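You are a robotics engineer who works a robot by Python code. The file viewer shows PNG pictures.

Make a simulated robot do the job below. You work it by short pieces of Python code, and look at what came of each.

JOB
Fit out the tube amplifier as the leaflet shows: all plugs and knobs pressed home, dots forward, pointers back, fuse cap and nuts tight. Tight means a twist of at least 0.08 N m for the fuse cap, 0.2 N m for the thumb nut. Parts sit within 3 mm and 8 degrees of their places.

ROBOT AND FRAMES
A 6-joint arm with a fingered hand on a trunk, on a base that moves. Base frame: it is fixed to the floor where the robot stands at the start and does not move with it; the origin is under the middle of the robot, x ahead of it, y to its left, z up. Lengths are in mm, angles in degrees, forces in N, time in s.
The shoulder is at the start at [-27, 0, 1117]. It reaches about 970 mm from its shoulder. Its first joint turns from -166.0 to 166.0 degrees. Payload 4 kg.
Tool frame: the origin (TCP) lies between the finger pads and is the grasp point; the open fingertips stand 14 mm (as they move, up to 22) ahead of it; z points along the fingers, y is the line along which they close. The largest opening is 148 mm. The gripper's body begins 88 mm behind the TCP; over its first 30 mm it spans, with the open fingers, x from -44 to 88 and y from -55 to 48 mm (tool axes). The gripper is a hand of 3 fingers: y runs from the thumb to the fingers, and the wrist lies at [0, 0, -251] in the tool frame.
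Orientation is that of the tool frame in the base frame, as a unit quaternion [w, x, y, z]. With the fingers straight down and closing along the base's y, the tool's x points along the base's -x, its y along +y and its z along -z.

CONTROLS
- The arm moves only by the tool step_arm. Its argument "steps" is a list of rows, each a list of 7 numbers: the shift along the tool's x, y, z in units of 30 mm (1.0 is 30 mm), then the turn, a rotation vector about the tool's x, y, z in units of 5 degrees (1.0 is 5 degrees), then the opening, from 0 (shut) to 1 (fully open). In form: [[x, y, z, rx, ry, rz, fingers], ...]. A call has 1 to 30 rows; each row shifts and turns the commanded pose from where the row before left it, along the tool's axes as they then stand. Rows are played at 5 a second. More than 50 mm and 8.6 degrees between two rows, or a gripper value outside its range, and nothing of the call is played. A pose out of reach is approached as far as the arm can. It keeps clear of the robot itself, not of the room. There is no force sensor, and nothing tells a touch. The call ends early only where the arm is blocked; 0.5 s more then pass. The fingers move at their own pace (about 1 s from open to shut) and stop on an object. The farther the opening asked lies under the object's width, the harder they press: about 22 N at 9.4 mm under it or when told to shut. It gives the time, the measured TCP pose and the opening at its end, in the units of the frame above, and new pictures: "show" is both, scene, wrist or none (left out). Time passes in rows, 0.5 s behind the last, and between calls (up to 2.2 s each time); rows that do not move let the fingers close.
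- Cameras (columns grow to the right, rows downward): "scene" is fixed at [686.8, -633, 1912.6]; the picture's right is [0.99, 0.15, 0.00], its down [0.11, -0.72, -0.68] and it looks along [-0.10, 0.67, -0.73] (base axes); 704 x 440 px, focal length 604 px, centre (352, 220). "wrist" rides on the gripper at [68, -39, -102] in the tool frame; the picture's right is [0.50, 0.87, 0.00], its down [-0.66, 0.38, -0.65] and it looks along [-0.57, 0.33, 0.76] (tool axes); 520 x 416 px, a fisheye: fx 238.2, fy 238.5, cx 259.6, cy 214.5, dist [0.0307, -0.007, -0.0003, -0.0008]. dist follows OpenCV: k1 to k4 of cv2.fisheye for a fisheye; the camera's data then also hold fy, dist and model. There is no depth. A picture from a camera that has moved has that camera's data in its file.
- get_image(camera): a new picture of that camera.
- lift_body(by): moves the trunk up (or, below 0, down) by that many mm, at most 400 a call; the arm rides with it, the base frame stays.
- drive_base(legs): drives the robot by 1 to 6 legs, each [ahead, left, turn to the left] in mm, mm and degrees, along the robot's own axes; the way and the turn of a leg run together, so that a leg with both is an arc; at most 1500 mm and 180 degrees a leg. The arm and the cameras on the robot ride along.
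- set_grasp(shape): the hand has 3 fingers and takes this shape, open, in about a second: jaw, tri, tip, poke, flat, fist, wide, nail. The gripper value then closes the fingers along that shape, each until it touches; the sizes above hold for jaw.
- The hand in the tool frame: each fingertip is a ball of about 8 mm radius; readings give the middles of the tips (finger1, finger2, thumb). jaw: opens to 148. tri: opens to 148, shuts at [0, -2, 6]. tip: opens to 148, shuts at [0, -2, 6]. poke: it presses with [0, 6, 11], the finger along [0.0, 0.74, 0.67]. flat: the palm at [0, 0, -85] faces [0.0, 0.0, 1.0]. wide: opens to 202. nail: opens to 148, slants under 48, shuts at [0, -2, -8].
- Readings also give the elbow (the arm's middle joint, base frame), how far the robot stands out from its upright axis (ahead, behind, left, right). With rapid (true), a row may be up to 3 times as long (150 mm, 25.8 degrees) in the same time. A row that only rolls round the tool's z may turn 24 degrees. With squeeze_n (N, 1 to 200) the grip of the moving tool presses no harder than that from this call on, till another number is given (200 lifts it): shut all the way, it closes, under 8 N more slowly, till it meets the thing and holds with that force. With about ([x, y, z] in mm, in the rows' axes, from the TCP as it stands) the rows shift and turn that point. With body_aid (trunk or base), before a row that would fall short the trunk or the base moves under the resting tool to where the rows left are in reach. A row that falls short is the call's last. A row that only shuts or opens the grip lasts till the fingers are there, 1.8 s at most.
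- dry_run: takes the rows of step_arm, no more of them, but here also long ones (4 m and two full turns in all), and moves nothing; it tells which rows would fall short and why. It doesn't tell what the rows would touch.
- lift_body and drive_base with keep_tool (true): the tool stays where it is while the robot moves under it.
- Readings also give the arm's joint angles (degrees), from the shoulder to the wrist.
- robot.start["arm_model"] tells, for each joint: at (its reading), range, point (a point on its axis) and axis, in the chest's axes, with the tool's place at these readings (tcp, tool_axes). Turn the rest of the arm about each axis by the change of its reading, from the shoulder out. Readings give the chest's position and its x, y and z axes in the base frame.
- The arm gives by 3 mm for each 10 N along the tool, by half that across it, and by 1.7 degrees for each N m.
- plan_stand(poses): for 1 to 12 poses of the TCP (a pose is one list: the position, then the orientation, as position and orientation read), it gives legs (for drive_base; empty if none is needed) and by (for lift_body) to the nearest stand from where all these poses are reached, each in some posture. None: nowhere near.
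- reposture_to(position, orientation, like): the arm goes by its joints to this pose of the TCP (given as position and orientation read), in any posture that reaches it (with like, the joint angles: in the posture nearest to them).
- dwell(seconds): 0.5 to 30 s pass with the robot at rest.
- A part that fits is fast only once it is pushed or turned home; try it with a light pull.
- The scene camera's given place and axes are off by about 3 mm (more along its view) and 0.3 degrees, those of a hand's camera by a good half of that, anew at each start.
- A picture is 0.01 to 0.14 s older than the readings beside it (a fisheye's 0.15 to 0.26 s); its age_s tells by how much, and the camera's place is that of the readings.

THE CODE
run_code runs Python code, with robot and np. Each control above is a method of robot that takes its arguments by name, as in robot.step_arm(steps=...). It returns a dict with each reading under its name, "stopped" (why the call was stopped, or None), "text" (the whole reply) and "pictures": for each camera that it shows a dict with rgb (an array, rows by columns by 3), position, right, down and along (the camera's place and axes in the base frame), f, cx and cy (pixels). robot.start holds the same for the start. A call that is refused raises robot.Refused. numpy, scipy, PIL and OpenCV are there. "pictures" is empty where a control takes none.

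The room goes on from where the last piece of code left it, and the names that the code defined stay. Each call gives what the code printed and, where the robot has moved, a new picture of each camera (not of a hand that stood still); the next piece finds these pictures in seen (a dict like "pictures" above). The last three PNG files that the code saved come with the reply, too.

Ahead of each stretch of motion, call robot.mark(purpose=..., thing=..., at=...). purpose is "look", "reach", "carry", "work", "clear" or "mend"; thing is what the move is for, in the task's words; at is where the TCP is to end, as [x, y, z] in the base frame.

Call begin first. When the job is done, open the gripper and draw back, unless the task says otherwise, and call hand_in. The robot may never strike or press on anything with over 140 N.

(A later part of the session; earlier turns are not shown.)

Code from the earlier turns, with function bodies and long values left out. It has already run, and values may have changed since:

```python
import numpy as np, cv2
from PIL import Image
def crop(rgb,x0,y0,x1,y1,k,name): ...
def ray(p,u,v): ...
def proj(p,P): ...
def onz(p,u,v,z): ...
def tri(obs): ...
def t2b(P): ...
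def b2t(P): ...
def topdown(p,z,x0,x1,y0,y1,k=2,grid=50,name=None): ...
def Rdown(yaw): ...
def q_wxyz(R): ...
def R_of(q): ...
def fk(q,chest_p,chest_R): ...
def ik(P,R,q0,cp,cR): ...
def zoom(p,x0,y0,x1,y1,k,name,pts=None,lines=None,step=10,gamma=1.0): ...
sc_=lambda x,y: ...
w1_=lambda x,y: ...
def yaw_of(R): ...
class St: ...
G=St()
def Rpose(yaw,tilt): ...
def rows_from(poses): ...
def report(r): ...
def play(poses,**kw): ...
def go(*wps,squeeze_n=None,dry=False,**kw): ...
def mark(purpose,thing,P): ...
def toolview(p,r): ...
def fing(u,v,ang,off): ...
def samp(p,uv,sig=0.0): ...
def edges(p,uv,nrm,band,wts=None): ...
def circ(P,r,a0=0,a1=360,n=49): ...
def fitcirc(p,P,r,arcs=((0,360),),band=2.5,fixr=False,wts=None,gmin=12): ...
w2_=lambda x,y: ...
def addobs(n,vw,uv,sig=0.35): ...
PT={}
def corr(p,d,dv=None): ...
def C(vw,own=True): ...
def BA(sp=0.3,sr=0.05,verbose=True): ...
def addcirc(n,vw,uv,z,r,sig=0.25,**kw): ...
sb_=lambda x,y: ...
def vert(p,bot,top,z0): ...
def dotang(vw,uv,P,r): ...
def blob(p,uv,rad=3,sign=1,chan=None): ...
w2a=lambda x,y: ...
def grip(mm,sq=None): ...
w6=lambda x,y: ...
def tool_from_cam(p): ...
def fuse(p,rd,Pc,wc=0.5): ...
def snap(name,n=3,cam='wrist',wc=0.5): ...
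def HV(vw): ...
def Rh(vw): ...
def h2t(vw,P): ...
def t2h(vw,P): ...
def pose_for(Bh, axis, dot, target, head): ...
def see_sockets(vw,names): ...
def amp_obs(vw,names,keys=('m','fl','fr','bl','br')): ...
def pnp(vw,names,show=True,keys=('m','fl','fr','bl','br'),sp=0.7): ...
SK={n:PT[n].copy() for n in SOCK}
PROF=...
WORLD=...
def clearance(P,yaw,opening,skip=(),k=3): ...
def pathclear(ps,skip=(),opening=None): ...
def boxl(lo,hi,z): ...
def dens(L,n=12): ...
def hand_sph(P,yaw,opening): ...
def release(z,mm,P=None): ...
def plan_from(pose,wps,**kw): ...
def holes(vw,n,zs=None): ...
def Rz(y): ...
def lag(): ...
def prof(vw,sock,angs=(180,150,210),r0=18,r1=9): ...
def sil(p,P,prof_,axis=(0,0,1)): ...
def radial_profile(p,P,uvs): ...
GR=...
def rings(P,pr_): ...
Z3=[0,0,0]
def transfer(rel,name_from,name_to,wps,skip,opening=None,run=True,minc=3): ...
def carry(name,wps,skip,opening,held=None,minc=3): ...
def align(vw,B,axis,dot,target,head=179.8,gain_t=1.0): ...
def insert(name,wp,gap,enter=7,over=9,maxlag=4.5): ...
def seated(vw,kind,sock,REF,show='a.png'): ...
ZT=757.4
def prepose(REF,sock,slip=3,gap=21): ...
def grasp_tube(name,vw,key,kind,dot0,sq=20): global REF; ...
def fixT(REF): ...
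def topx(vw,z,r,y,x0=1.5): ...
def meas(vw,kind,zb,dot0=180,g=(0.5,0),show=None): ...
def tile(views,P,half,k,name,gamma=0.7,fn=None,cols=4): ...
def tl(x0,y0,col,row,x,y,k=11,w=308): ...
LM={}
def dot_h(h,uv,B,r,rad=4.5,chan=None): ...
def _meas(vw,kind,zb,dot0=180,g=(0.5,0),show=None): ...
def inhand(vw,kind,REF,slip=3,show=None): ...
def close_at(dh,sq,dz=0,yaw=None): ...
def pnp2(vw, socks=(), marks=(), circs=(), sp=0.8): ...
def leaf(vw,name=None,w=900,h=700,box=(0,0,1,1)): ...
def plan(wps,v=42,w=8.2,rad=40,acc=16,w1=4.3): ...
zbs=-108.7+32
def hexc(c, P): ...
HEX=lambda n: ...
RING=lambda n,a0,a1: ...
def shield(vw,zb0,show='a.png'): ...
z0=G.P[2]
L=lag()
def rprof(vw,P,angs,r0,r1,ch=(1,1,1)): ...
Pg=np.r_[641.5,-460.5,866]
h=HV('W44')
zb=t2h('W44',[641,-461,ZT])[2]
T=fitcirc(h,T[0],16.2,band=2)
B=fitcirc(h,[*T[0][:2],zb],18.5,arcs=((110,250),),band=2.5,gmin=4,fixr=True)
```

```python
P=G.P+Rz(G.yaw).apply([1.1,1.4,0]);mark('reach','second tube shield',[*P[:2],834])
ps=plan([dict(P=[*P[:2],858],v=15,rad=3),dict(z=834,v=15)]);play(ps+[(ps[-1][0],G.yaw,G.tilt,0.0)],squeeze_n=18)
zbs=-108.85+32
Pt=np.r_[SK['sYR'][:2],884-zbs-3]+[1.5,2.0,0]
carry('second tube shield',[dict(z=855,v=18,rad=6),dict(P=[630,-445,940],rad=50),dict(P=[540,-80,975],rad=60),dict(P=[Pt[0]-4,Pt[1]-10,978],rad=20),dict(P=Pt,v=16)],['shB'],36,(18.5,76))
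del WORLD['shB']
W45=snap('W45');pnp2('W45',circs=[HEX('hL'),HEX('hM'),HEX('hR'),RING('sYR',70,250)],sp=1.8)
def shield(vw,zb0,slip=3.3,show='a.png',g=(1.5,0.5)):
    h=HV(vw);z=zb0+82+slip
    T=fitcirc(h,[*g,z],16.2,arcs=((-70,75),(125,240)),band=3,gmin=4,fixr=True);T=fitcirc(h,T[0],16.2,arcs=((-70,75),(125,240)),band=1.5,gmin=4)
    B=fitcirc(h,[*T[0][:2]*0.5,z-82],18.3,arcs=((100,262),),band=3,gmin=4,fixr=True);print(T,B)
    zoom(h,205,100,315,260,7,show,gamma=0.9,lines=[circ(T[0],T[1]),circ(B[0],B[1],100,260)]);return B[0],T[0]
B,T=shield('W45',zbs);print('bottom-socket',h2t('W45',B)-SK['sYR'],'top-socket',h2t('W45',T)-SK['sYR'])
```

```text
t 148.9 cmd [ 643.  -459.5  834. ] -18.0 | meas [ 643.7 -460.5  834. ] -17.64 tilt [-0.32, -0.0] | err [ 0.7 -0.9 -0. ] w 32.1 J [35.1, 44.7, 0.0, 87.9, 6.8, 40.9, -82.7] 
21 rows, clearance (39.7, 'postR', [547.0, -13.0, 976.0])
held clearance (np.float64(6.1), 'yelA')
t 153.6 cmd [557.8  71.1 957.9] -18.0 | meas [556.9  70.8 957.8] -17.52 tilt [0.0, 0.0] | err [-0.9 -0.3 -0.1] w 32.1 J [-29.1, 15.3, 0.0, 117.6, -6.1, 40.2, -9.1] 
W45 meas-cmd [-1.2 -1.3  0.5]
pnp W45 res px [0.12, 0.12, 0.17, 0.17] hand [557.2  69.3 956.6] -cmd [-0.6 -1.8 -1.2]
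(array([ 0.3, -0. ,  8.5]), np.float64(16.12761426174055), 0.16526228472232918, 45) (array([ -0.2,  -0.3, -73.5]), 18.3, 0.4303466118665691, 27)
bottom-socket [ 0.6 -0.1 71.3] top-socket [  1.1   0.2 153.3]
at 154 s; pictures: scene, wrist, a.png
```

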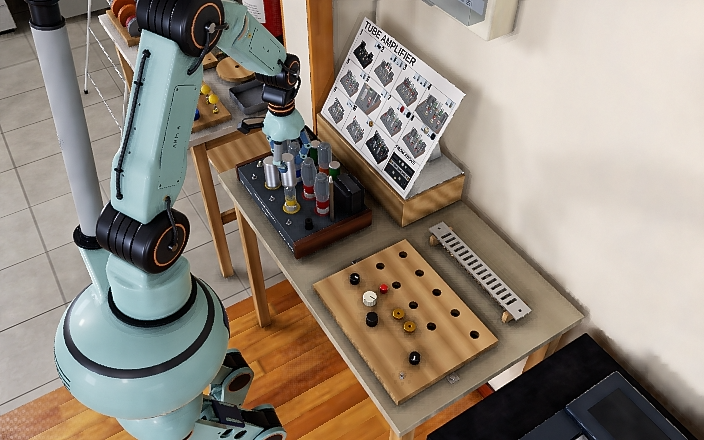

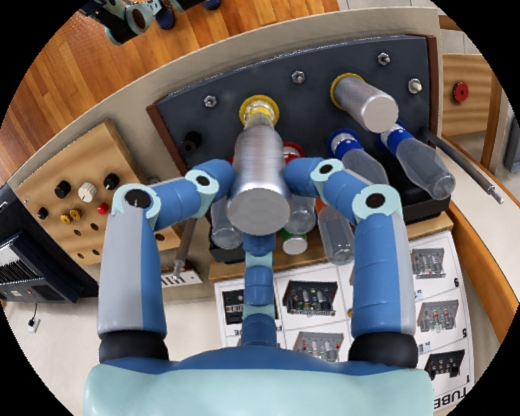

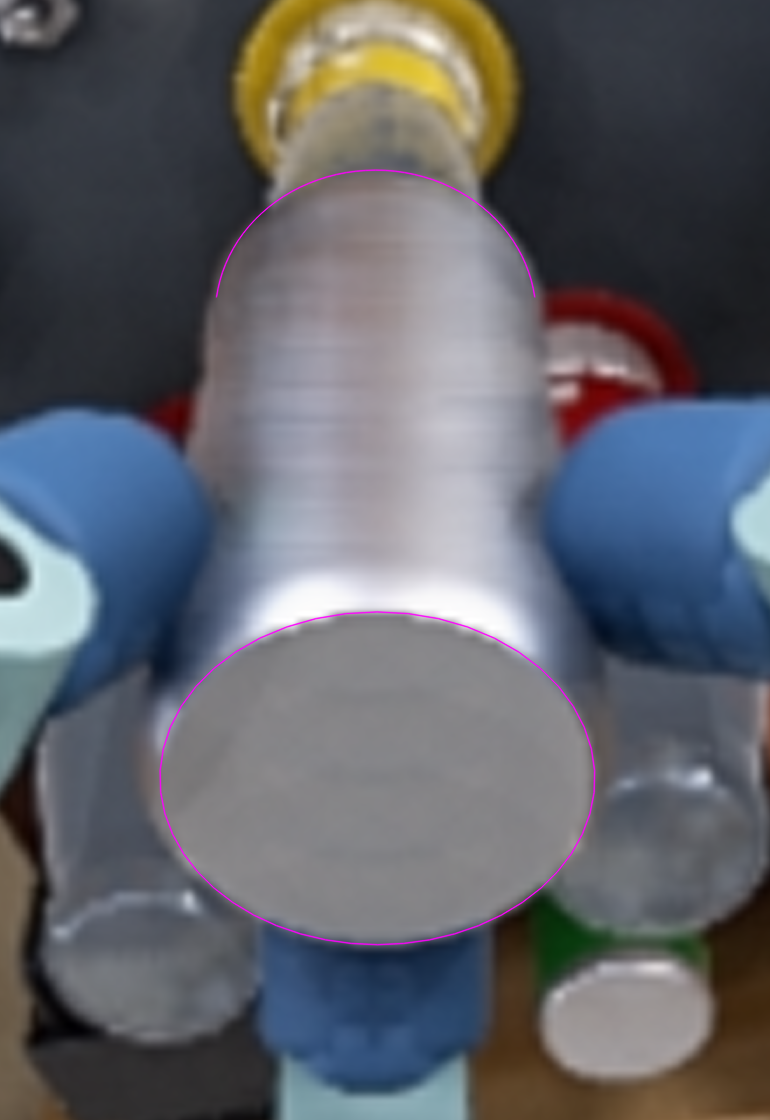

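```python
z0=G.P[2];mark('work','second tube shield',[*G.P[:2],868])
go(dict(P=G.P+[-0.7,0,-6],v=8,rad=2),dict(z=z0-64,v=16,rad=3),dict(z=z0-79,v=6))
L=lag();print(L)
if L[2]<4: go(dict(z=z0-71.3-16.5-10,v=7))
W46=snap('W46',wc=0);pnp2('W46',circs=[HEX('hL'),HEX('hM'),HEX('hR'),RING('sYR',70,250)],sp=1.8)
rprof('W46',[*SK['sYR'][:2],795.3],(162,100,225),24,14)
T=fitcirc(C('W46'),[*SK['sYR'][:2],878.3],16.2,arcs=((-90,55),(105,220)),band=2.5,gmin=4);print(T[0]-[*SK['sYR'][:2],0],T[1:])
zoom(C('W46'),205,100,315,260,6,'a.png',gamma=0.8)
tile(['W1','W13','W35','W38','W39','W44'],[526.5,-460.8,766],13,16,'b.png',gamma=0.9,cols=3)
```

```text
t 155.4 cmd [557.1  71.1 878.9] -18.0 | meas [557.4  71.  878.9] -17.52 tilt [0.0, 0.0] | err [ 0.3 -0.   0. ] w 32.2 J [-28.4, 24.8, 0.0, 119.6, -8.0, 28.7, -7.5] 
[ 0.  -0.8 -0. ]
t 156.3 cmd [557.1  71.1 860.1] -18.0 | meas [555.9  70.1 868. ] -17.52 tilt [0.08, -0.08] | err [-1.2 -0.9  7.9] w 34.4 J [-28.2, 26.1, 0.0, 119.5, -8.3, 27.3, -7.3] 
W46 meas-cmd [-0.5 -1.4  8.6]
pnp W46 res px [0.03, 0.03, 0.09, 0.15] hand [556.3  69.5 867.8] -cmd [-0.8 -1.6  7.7]
W46 162 [33 29 30 41 58 74 82 82 79 77 70 57 58 68 74 78 82 85 87 87]
W46 100 [ 30  26  20  25  48  68  72  70  69  69  66  62  67  76  83  88  94 102 110 118]
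W46 225 [36 30 30 45 71 90 89 80 77 69 58 49 48 54 59 62 62 62 63 65]
[ -0.2  -0.  878.3] (np.float64(15.976195459350611), 0.16235612908705538, 45)
at 156 s; pictures: scene, wrist, a.png, b.png
```

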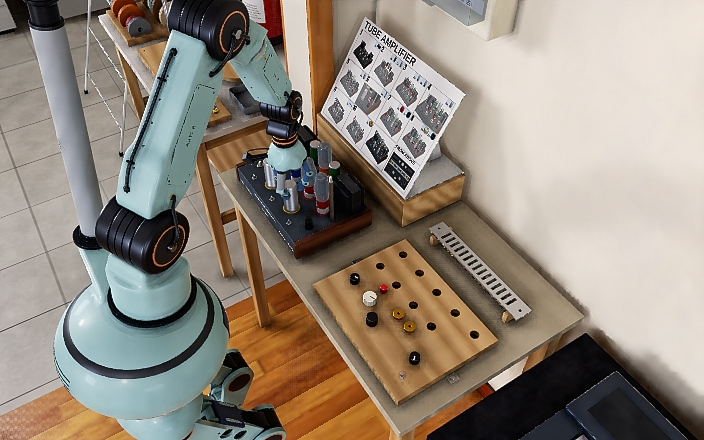

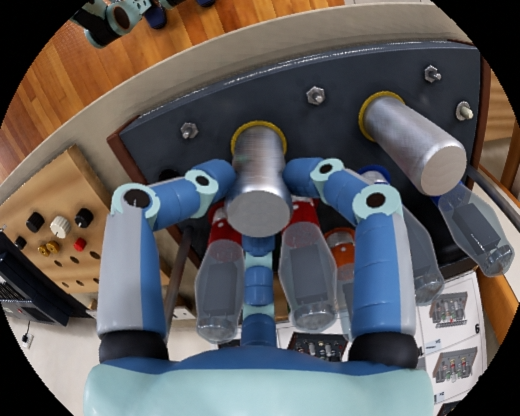

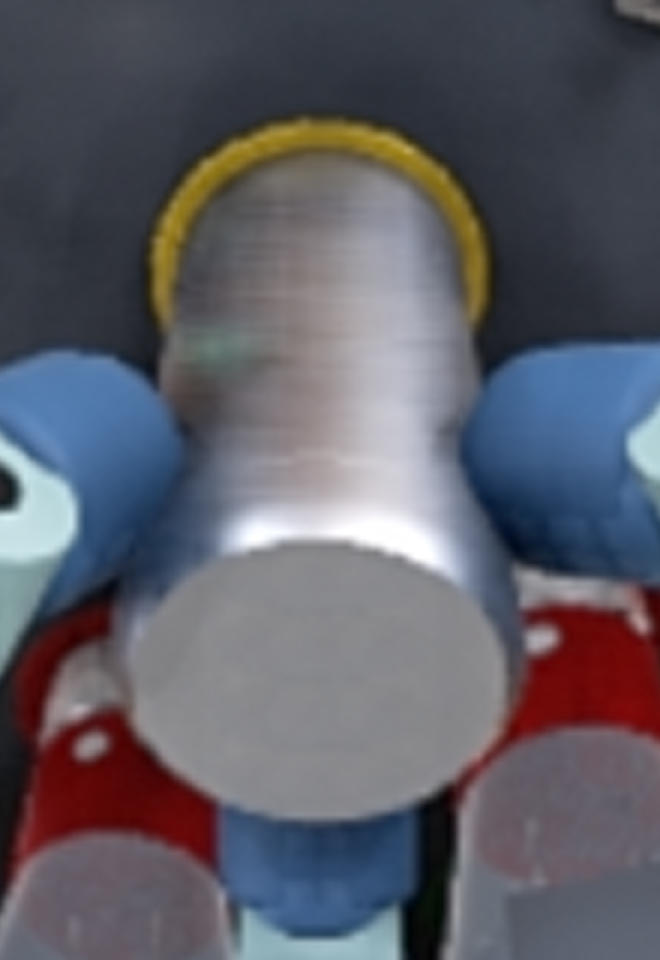

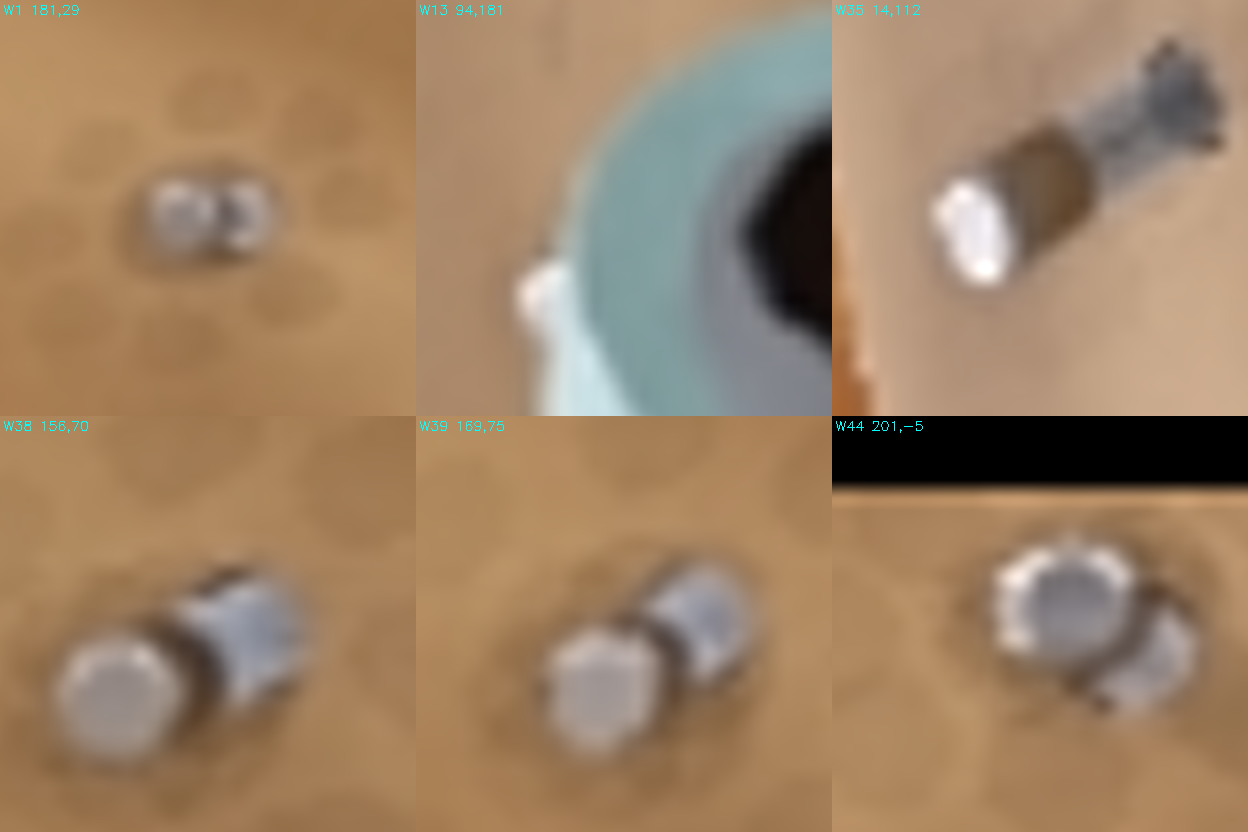

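```python
WORLD['shB']=('shield',[*SK['sYR'][:2],796])
def pnp_tray(vw,names,sp=1.5):
    circs=[(HOLE[n],10.5,dict(band=4,wts=[1,1,1])) for n in names]
    pnp2(vw,circs=circs,sp=sp)
HOLE={f'{r_}{i}':np.array([x-0.0028*(-187.5-y),y,ZT]) for r_,x in(('f',658.8),('b',727.1)) for i,y in enumerate([-187.5,-255.8,-324.2,-392.5,-460.8])}
pnp_tray('W44',['f1','f2','f3','b2','b3']);pnp_tray('W39',['f3','f1','b3']);pnp_tray('W38',['f3','f1','b3']);pnp_tray('W35',['f3','b3'])
o=[('W35',(14+(970-832)/16,112+233/16)),('W38',(156+118/16,70+(697-416)/16)),('W39',(169+(602-416)/16,75+(688-416)/16)),('W44',(201+(1063-832)/16,-5+(600-416)/16)),('W1',(181+183/16,29+213/16))]
X,e=tri([(C(v),*uv) for v,uv in o]);FU=b2t(X);print('fuse top',FU,e)
for v in('W38','W39','W44'): print(fitcirc(C(v),FU,3.15,band=1.5,wts=[1,0,-1],gmin=4))
tile(['W1','W35','W38','W39','W44'],FU-[0,0,8],13,16,'a.png',gamma=0.9,cols=3,fn=rings(FU,[(0,3.15),(-6.5,3.15),(ZT-FU[2],3.15)]))
X=b2t(tri([(C('W24'),456,204),(C('W27'),507,227),(C('W6'),*w6(1229,274)),(C('W40'),339,277)])[0]);print('postL tip',X)
X=b2t(tri([(C('W27'),72,220),(C('W28'),57,247),(C('W45'),176,285)])[0]);print('postR tip',X)
WORLD['fh']=('fh',[*LM['fh'][:2],792]);PROF['post']=[(0,4.5),(140,4.5),(141,3),(157,3)]
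for op in(7,14,28,34): print(op,[(y,clearance([*LM['fh'][:2],832],y,op,['fh'])[0][0]) for y in range(-75,-10,5)])
```

```text
pnp W44 res px [0.15, 0.05, 0.16, 0.23, 0.7] hand [ 641.4 -463.1  868.4] -cmd [  84.3 -534.2    8.4]
pnp W39 res px [0.07, 0.13, 0.15] hand [ 545.9 -385.8  865.6] -cmd [ -11.2 -456.9    5.5]
pnp W38 res px [0.28, 0.37, 0.26] hand [ 549.9 -371.5  849.3] -cmd [  -7.2 -442.5  -10.7]
pnp W35 res px [0.18, 0.15] hand [ 727.4 -461.9  810.9] -cmd [ 170.3 -533.   -49.1]
fuse top [ 527.1 -460.6  774. ] [0.4, 0.4, 0.3, 0.2, 0.9]
(array([ 527.6, -460.5,  774. ]), np.float64(3.061259729604582), 0.07274445551999884, 60)
(array([ 527.6, -460.6,  774. ]), np.float64(2.970444129284127), 0.1149273240516899, 60)
(array([ 527. , -460.7,  774. ]), np.float64(2.9693230315121153), 0.10377119785612182, 60)
postL tip [619.6 268.8 948.8]
postR tip [621.8 -26.5 948.2]
7 [(-75, -3.2), (-70, -0.3), (-65, 3.0), (-60, 6.6), (-55, 8.0), (-50, 8.0), (-45, 8.0), (-40, 8.0), (-35, 8.0), (-30, 8.0), (-25, 5.0), (-20, 2.5), (-15, 0.9)]
14 [(-75, -4.4), (-70, -1.3), (-65, 2.3), (-60, 6.1), (-55, 8.0), (-50, 8.0), (-45, 8.0), (-40, 8.0), (-35, 8.0), (-30, 7.4), (-25, 4.0), (-20, 1.2), (-15, -0.6)]
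28 [(-75, -6.8), (-70, -3.2), (-65, 0.8), (-60, 5.1), (-55, 8.0), (-50, 8.0), (-45, 8.0), (-40, 8.0), (-35, 6.3), (-30, 5.2), (-25, 1.9), (-20, -1.6), (-15, -4.1)]
34 [(-75, -8.4), (-70, -4.4), (-65, -0.0), (-60, 4.5), (-55, 8.0), (-50, 8.0), (-45, 8.0), (-40, 5.9), (-35, 3.8), (-30, 2.6), (-25, 0.7), (-20, -3.4), (-15, -6.5)]
at 156 s; pictures: a.png
```

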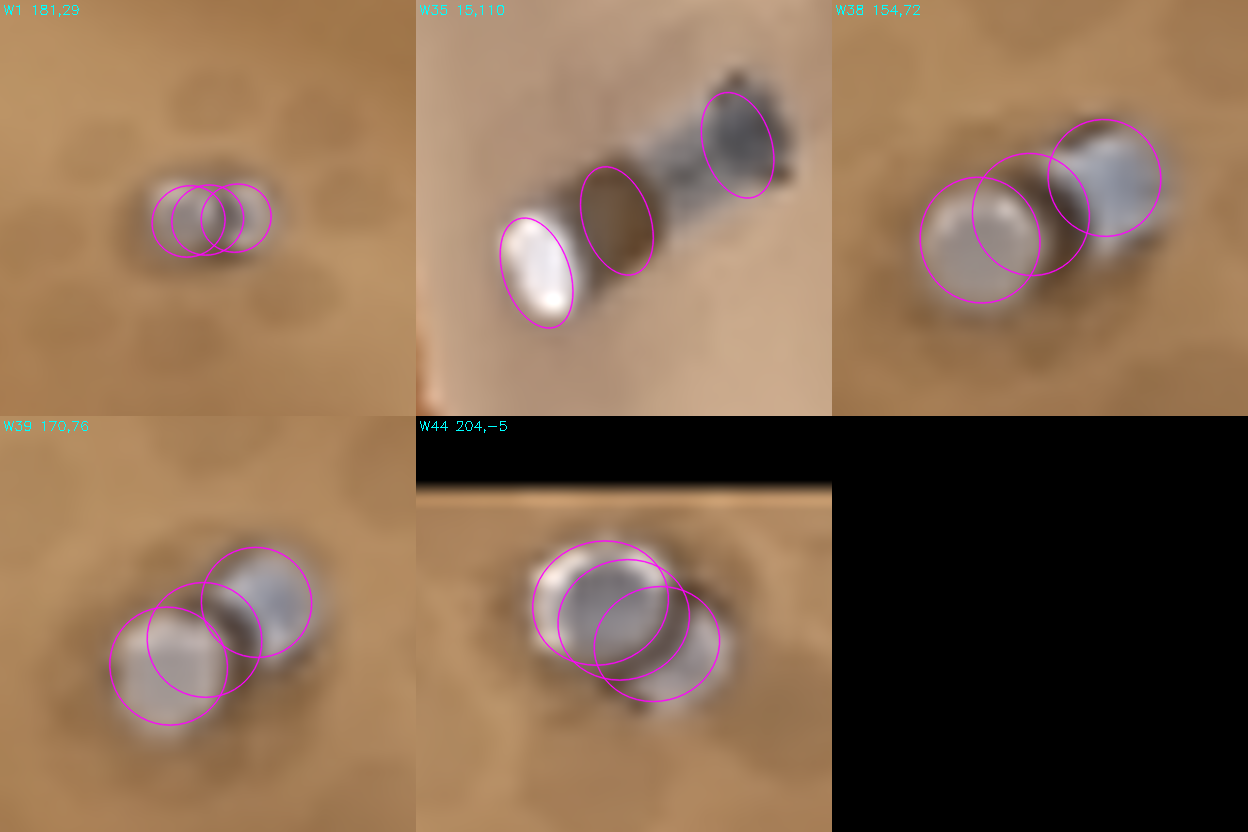

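```python
WORLD['postL']=('post',[620.3,269,792]);WORLD['postR']=('post',[620.3,-27,792]);WORLD['fuse']=('fuse',[527.3,-460.5,ZT])
Pg=np.r_[527.5,-458.3,795]
transfer(release(869,43),'second tube shield','fuse',[dict(P=[555,71,905],tilt=Z3,rad=12),dict(P=[525,55,925],rad=20),dict(P=[512,-80,925],yaw=-30,open=30,rad=50),dict(P=[*Pg[:2],850],yaw=-45,open=22,rad=40),dict(P=Pg,v=25)],['shB','fuse','yelA'])
W47=snap('W47');h=HV('W47');Fh=t2h('W47',FU);print(Fh,G.r['fingertips'])
T=fitcirc(h,Fh,3.1,band=4,wts=[1,0,-1],gmin=4,fixr=True);T=fitcirc(h,T[0],3.1,band=1.5,wts=[1,0,-1],gmin=4);print(T)
zoom(h,215,130,305,250,9,'a.png',gamma=0.9,lines=rings(T[0],[(0,3.15),(-6.5,3.15),(-16.6,3.15)]))
```

```text
22 rows, clearance (22.5, 'bkB', [528.0, -458.0, 795.0])
t 157.2 cmd [557.1  71.1 869. ] -18.0 | meas [557.8  68.6 868.4] -17.52 tilt [-0.08, 0.08] | err [ 0.7 -2.5 -0.6] w 42.4 J [-28.2, 26.0, 0.0, 119.7, -8.3, 27.4, -7.4] 
t 162.0 cmd [ 527.5 -458.3  795. ] -45.0 | meas [ 528.3 -458.6  795.5] -44.56 tilt [0.0, 0.0] | err [ 0.8 -0.3  0.5] w 22.1 J [42.5, 41.3, 0.0, 107.8, 12.6, 25.5, -69.3] 
W47 meas-cmd [ 0.7 -1.9  0.4]
[  0.5  -1.5 -21.2] [[15.7, 9.8, 5.8], [-16.5, 9.8, 6.9], [0.2, -19.0, 6.7]]
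(array([ -1.3,  -0.9, -21.2]), np.float64(2.907005586570168), 0.06610932526245648, 60)
at 162 s; pictures: scene, wrist, a.png
```

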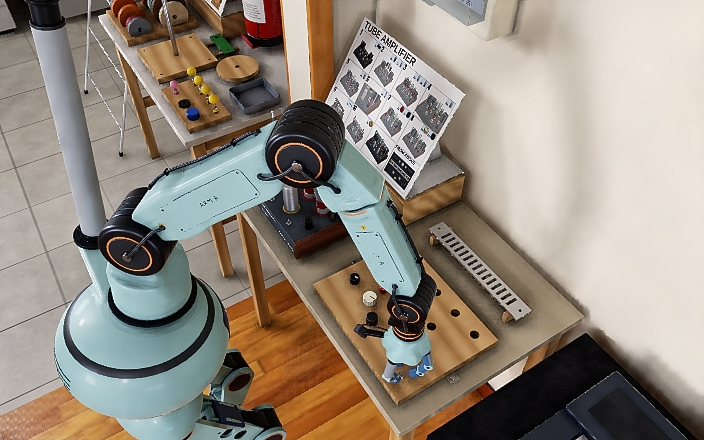

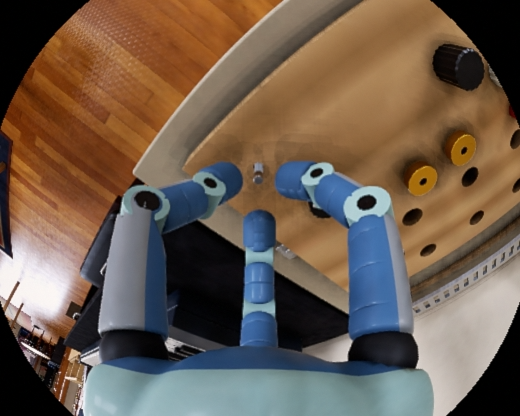

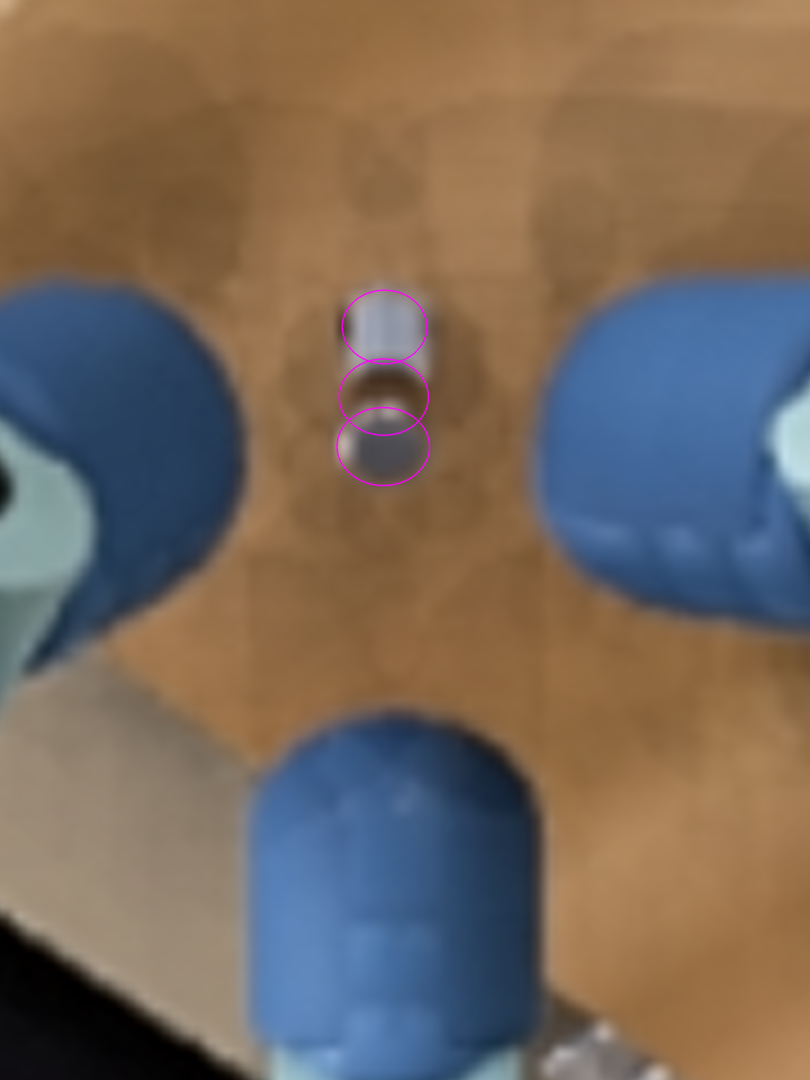

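```python
pnp2('W47',marks=[(PT['nutA'],3,-1),(PT['nutB'],3,-1)],circs=[(HOLE[n],10.5,dict(band=4,wts=[1,1,1])) for n in('f2','f3','b3')],sp=1.5)
Fh=t2h('W47',FU);T=fitcirc(h,[-1.3+(-21.2-Fh[2])*0.63,-0.9,Fh[2]],3.1,band=1.5,wts=[1,0,-1],gmin=4);print(Fh,T)
P=G.P+Rz(G.yaw).apply([T[0][0],T[0][1]+0.3,0])+[0,0,Fh[2]+1.7]
mark('reach','fuse',P);go(dict(P=P+[0,0,12],v=10,rad=3,open=17),dict(P=P,v=8))
W48=snap('W48');h=HV('W48')
T2=fitcirc(h,[0,-0.3,-1.7],3.1,band=3,wts=[1,0,-1],gmin=4,fixr=True);T2=fitcirc(h,T2[0],3.1,band=1.5,wts=[1,0,-1],gmin=4);print(T2,G.r['fingertips'])
zoom(h,225,150,295,240,12,'a.png',gamma=0.9,lines=rings(T2[0],[(0,3.15),(-6.5,3.15),(-16.6,3.15)]))
```

```text
pnp W47 res px [0.29, 0.32, 0.31, 0.09, 0.14] hand [ 528.7 -459.9  796.5] -cmd [ 1.2 -1.6  1.5]
[ -0.6  -1.6 -22.5] (array([ -0.5,  -0.9, -22.5]), np.float64(2.9364600396060943), 0.07172033550975981, 60)
t 163.1 cmd [ 526.7 -458.3  774.2] -45.0 | meas [ 528.3 -458.7  774.8] -44.71 tilt [-0.1, -0.06] | err [ 1.5 -0.3  0.6] w 17.5 J [42.3, 43.9, 0.0, 107.2, 13.6, 23.4, -70.1] 
W48 meas-cmd [ 1.3 -1.2  0.9]
(array([ 2.5, -0.7, -1.7]), np.float64(2.917879886660254), 0.10081857136499489, 36) [[14.4, 7.9, 5.3], [-14.9, 7.7, 6.4], [0.1, -16.9, 5.8]]
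at 163 s; pictures: scene, wrist, a.png
```

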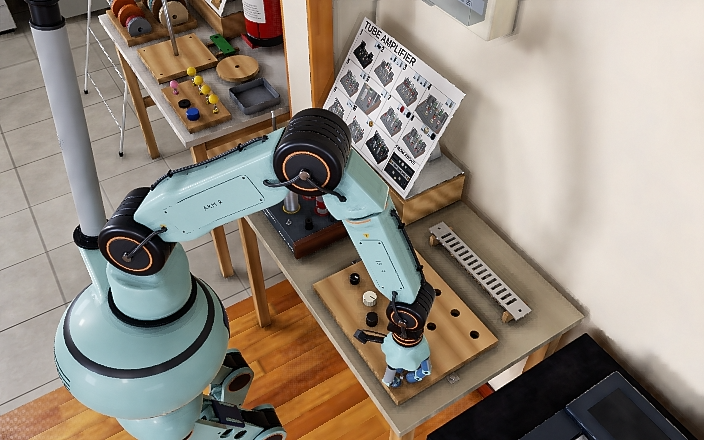

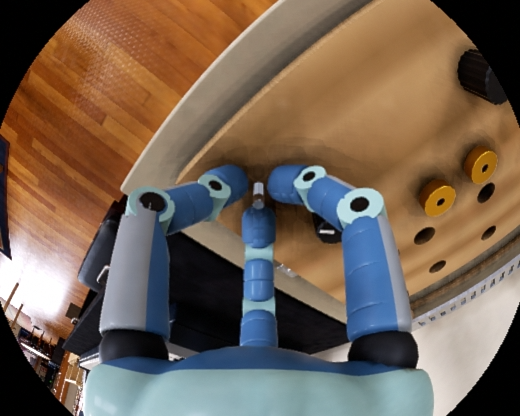

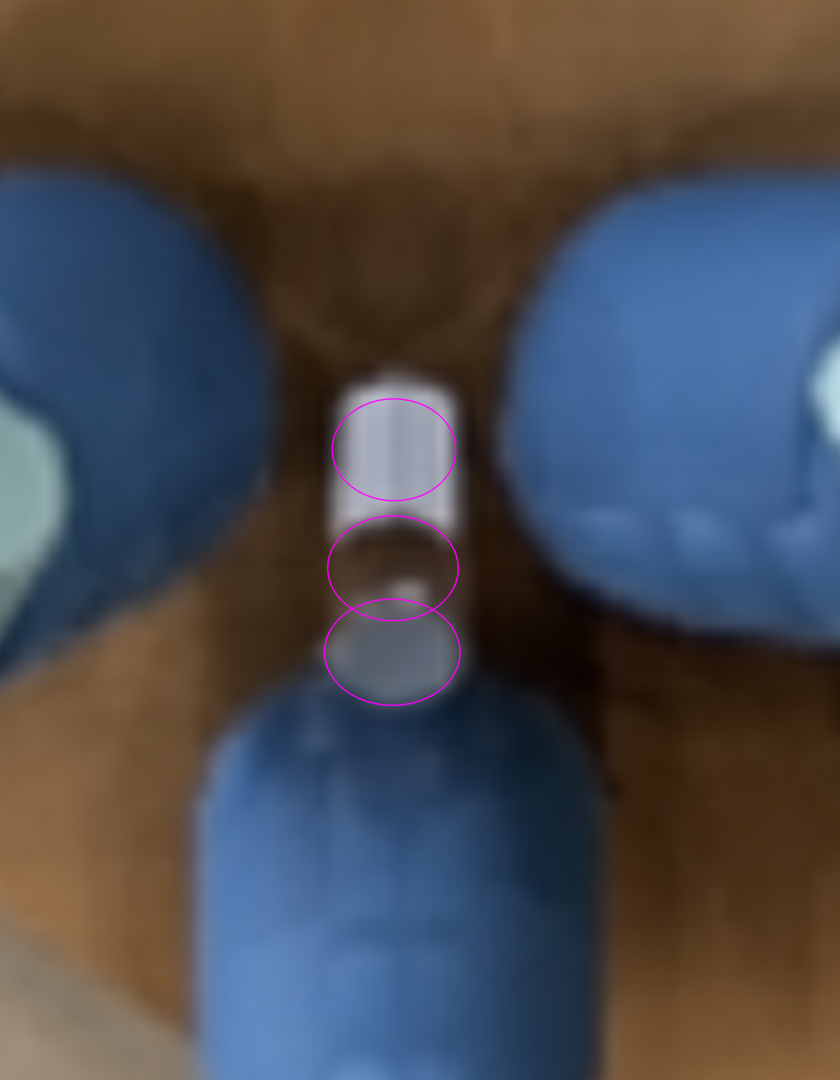

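```python
pnp2('W48',marks=[(PT['nutA'],3,-1),(PT['nutB'],3,-1)],circs=[(HOLE[n],10.5,dict(band=4,wts=[1,1,1])) for n in('f2','f3','b3')],sp=1.5)
print(t2h('W48',FU),t2h('W47',FU))
u47=proj(HV('W47'),t2b(T[0]));u48=proj(HV('W48'),t2b(T2[0]))
o2=o[:4]+[('W47',u47),('W48',u48)]
X,e=tri([(C(v),*uv) for v,uv in o2]);print(b2t(X),e,t2h('W48',b2t(X)))
print(b2t(onz(C('W47'),*u47,774)),b2t(onz(C('W48'),*u48,774)))
S48=snap('S48',2,'scene')
zoom(C('S48'),375,350,440,400,14,'a.png',gamma=0.8,lines=rings(FU,[(0,3.15),(-16.6,3.15)]))
Image.fromarray(np.hstack([zoom(HV(v),225,150,295,240,8,None,gamma=0.6,lines=rings(t2h(v,FU),[(0,3.15),(-16.6,3.15)])) for v in('W47','W48')])).save('b.png')
```

```text
pnp W48 res px [0.25, 0.34, 0.31, 0.14, 0.21] hand [ 528.1 -460.1  772.8] -cmd [ 1.4 -1.7 -1.4]
[-0.3 -1.1  1.2] [ -0.6  -1.6 -22.5]
[ 527.4 -460.3  774.3] [0.3, 0.0, 0.1, 0.5, 0.3, 0.2] [-0.3 -0.7  1.5]
[ 527.7 -460.2  774. ] [ 527.8 -460.7  774. ]
at 163 s; pictures: a.png, b.png
```

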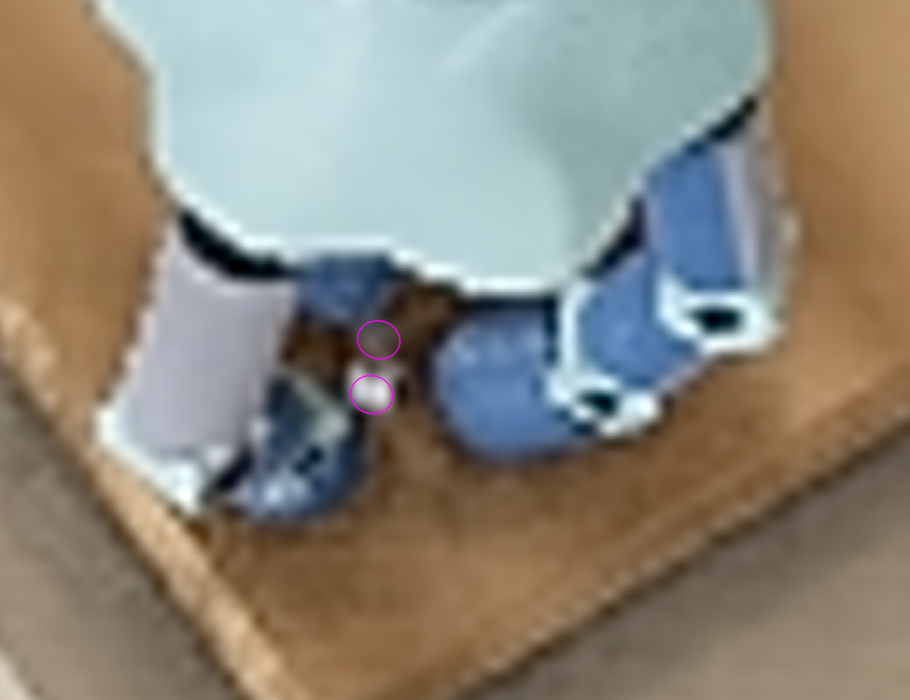

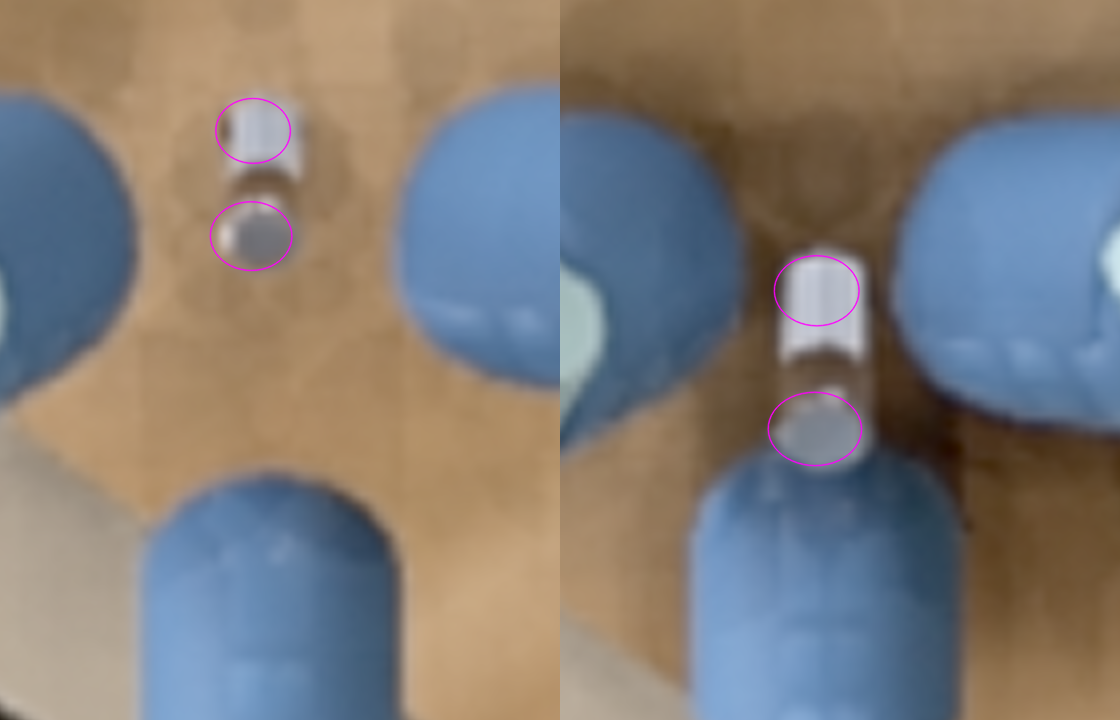

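```python
close_at([0,-0.2],6,dz=2.3)
W49=snap('W49')
mark('carry','fuse',G.P+[0,0,30]);go(dict(z=G.P[2]+30,v=9));print(G.r['fingertips'])
W50=snap('W50');S50=snap('S50',2,'scene')
Image.fromarray(np.hstack([zoom(HV(v),232,150,288,230,8,None,gamma=0.7) for v in('W48','W49','W50')])).save('a.png')
zoom(C('S50'),375,340,440,400,14,'b.png',gamma=0.8)
```

```text
t 164.3 cmd [ 526.6 -458.5  776.5] -45.0 | meas [ 528.3 -459.9  777.6] -44.71 tilt [-0.1, -0.06] | err [ 1.7 -1.5  1.1] w 2.1 J [42.4, 43.7, 0.0, 107.3, 13.6, 23.6, -70.1] 
tips [[8.4, 4.9, 6.2], [-7.9, 5.1, 6.7], [0.0, -7.5, 5.8]]
W49 meas-cmd [ 1.3 -1.5  0.4]
t 165.4 cmd [ 526.6 -458.5  806.5] -45.0 | meas [ 528.4 -460.   806.2] -44.71 tilt [-0.26, -0.03] | err [ 1.8 -1.5 -0.3] w 1.6 J [42.7, 39.8, 0.0, 108.3, 12.3, 26.3, -69.0] 
[[7.8, 5.6, 5.9], [-7.9, 5.1, 6.7], [0.0, -7.5, 5.8]]
W50 meas-cmd [ 1.7 -1.9 -0.2]
at 165 s; pictures: scene, wrist, a.png, b.png
```

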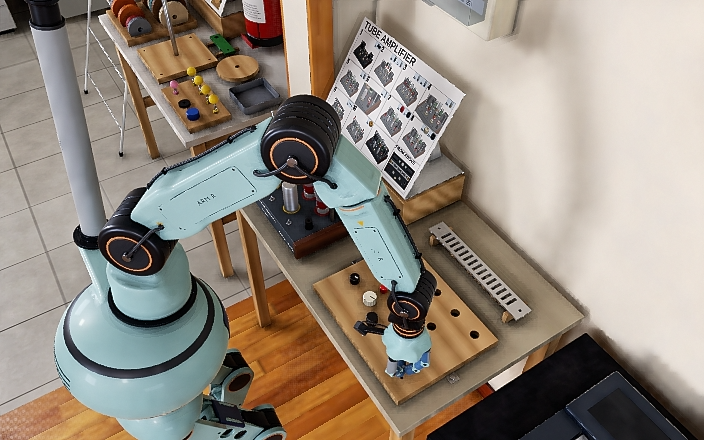

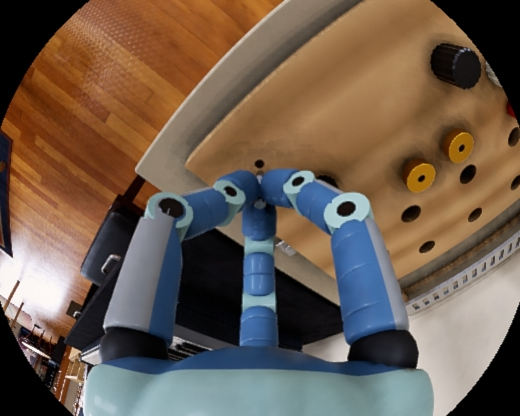

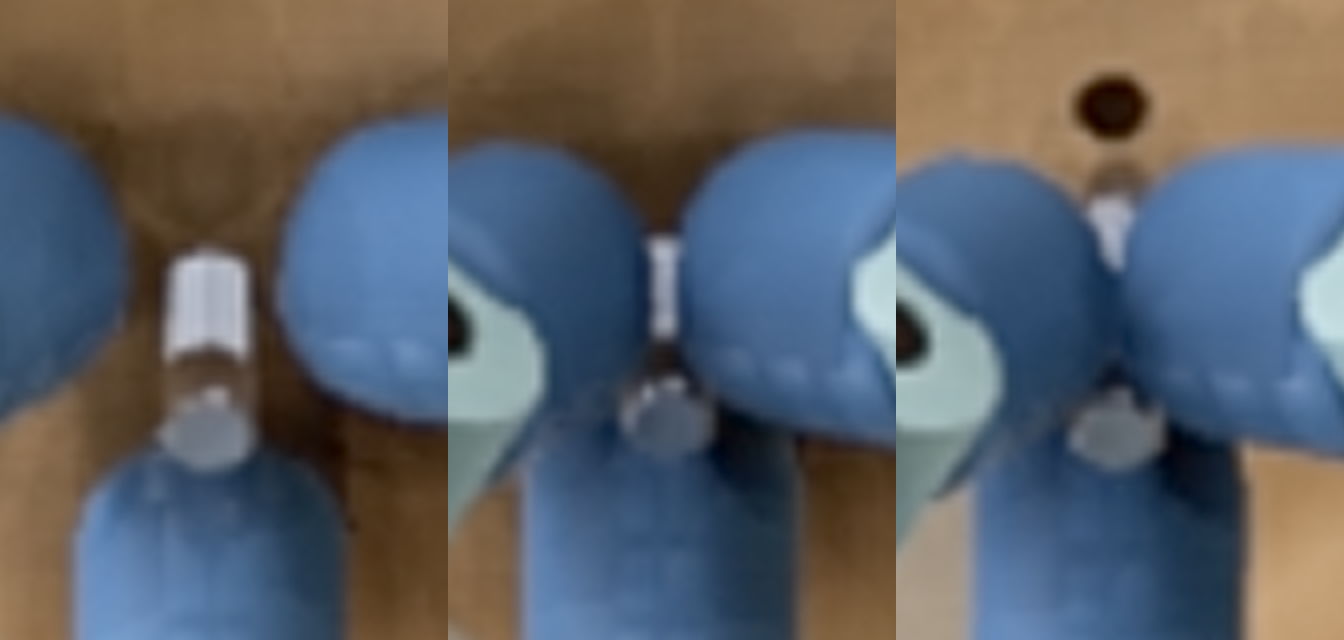

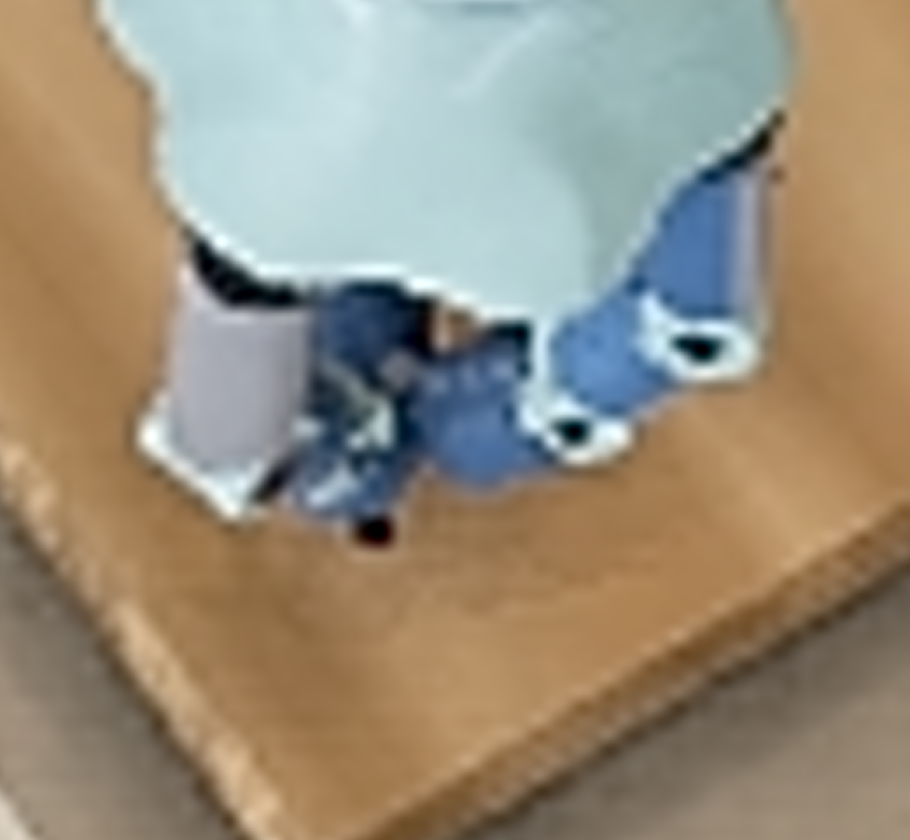

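```python
del WORLD['fuse'];FH=LM['fh']
Pt=np.r_[FH[:2]-Rz(-45).apply([0.5,-0.2,0])[:2],FH[2]+31+7]+[0.5,1.7,0.3]
carry('fuse',[dict(P=[526,-440,850],rad=30),dict(P=[535,-70,885],rad=40),dict(P=[*Pt[:2],880],rad=12,v=25),dict(P=Pt,v=14)],['fh'],4,(4,32))
W51=snap('W51');S51=snap('S51',2,'scene')
pnp2('W51',circs=[HEX('hM'),HEX('hR'),RING('sYR',120,300),(FH,3.65,dict(band=2.5,wts=[1,1,1],gmin=4,fixr=True,arcs=((60,210),)))],sp=1.8)
Bh=t2h('W51',FH);print('bore in hand',Bh)
zoom(HV('W51'),232,140,288,220,13,'a.png',gamma=0.55,lines=[circ(Bh,3.65),circ(Bh,9.5),circ([0.6,-0.2,-31],3.15,90,270),circ([0.45,-0.2,-24],3.15,90,270)])
zoom(C('S51'),292,192,326,236,22,'b.png',gamma=0.6,lines=[circ(FH,3.65),circ(FH,9.5),circ(h2t('W51',[0.6,-0.2,-31]),3.15)])
```

```text
19 rows, clearance (10.7, 'postR', [561.0, -13.0, 858.0])
held clearance (np.float64(29.7), 'bkB')
t 169.6 cmd [560.8 -12.8 858. ] -45.0 | meas [560.5 -14.  857.8] -44.71 tilt [-0.1, -0.06] | err [-0.3 -1.3 -0.2] w 1.3 J [-17.2, 24.6, 0.0, 125.2, -6.5, 22.7, 7.5] 
W51 meas-cmd [-1.1 -2.3 -0.3]
pnp W51 res px [0.38, 0.23, 0.53, 0.75] hand [560.8 -14.9 856.4] -cmd [-0.  -2.2 -1.6]
bore in hand [ -0.2  -0.1 -36.7]
at 170 s; pictures: scene, wrist, a.png, b.png
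```

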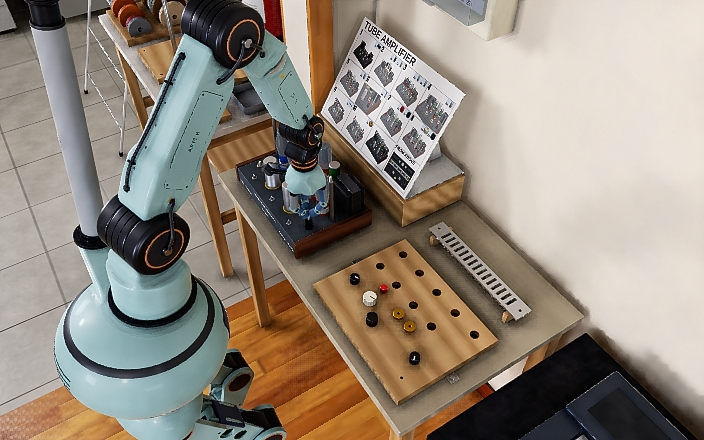

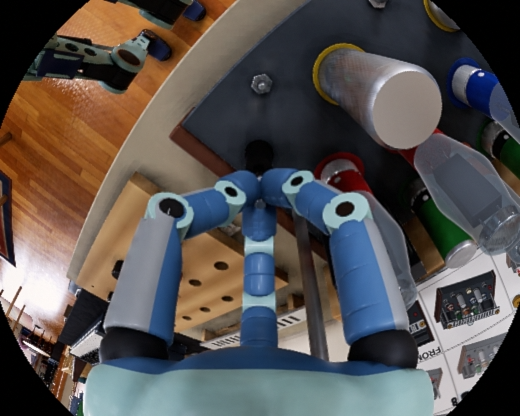

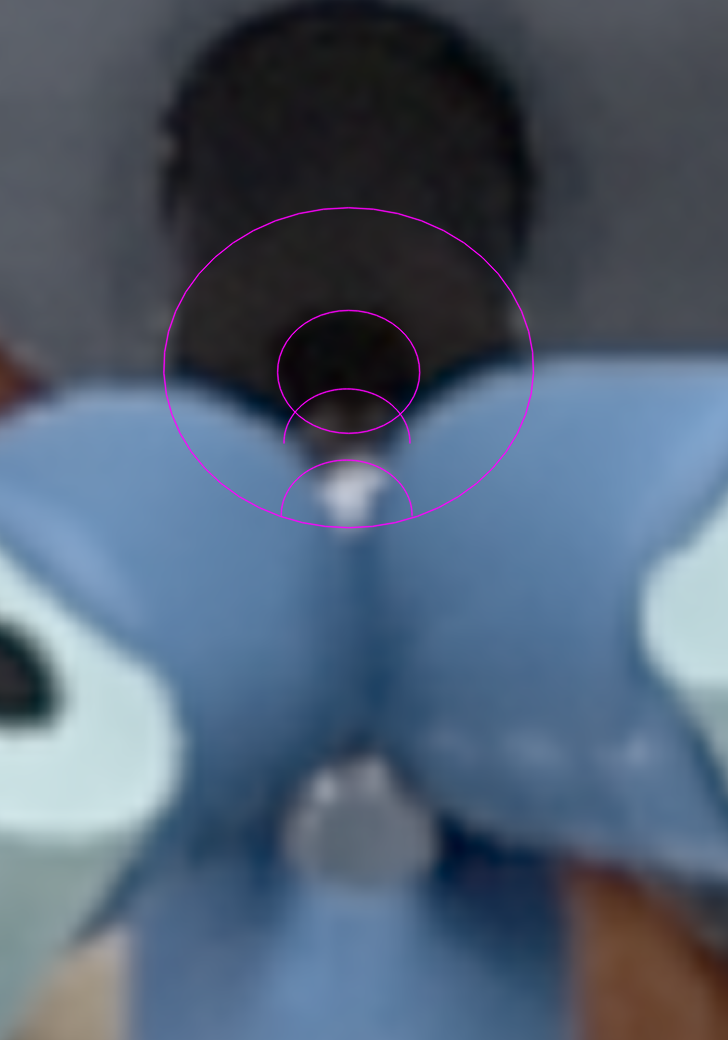

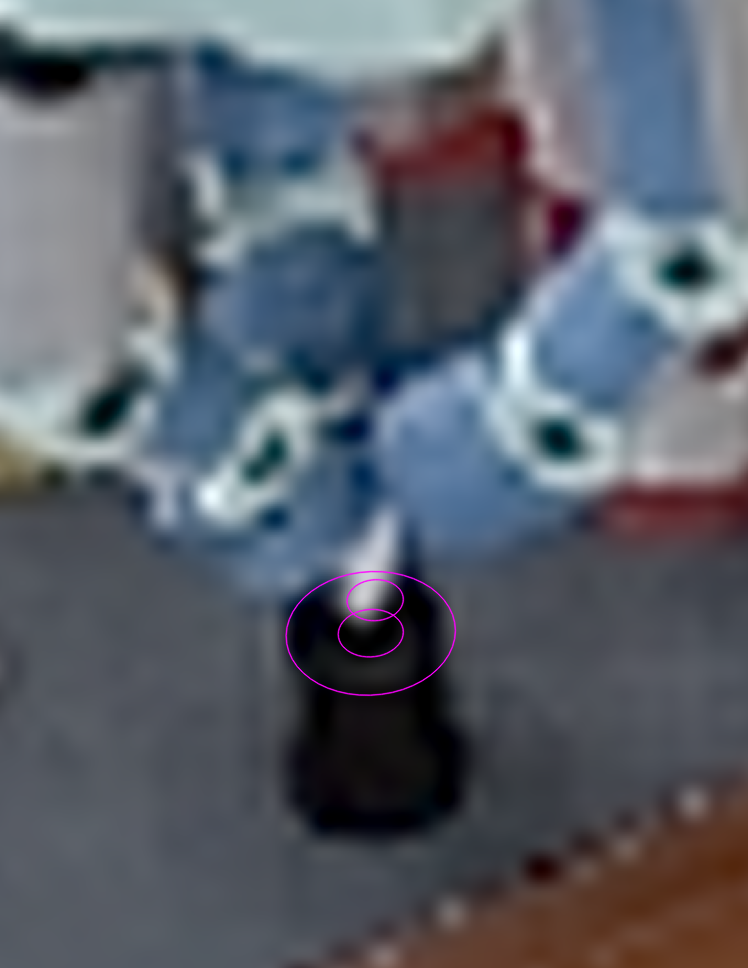

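```python
P=G.P+Rz(G.yaw).apply([-0.4,-0.15,0]);z0=G.P[2]
mark('work','fuse',[*P[:2],z0-22])
go(dict(P=P-[0,0,2],v=3,rad=0.5),dict(z=z0-11,v=3))
W52=snap('W52');S52=snap('S52',2,'scene')
pnp2('W52',circs=[HEX('hR'),RING('sYR',120,300)],sp=1.8);Bh=t2h('W52',FH);print(Bh,G.r['fingertips'])
Image.fromarray(np.hstack([zoom(HV(v),232,140,288,220,11,None,gamma=0.55) for v in('W51','W52')])).save('a.png')
zoom(C('S52'),292,192,326,236,22,'b.png',gamma=0.6)
```

```text
t 170.7 cmd [560.4 -12.6 847. ] -45.0 | meas [559.4 -14.3 848. ] -44.56 tilt [-0.16, 0.04] | err [-1.  -1.7  1. ] w 1.3 J [-17.2, 26.1, 0.0, 125.1, -6.9, 21.2, 7.9] 
W52 meas-cmd [-0.8 -2.1  0.9]
pnp W52 res px [0.21, 0.22] hand [560.  -14.2 847. ] -cmd [-0.4 -1.6  0. ]
[  0.9  -0.1 -27.3] [[7.6, 3.7, 5.9], [-7.7, 5.3, 5.9], [0.0, -7.5, 5.8]]
at 171 s; pictures: scene, wrist, a.png, b.png
```

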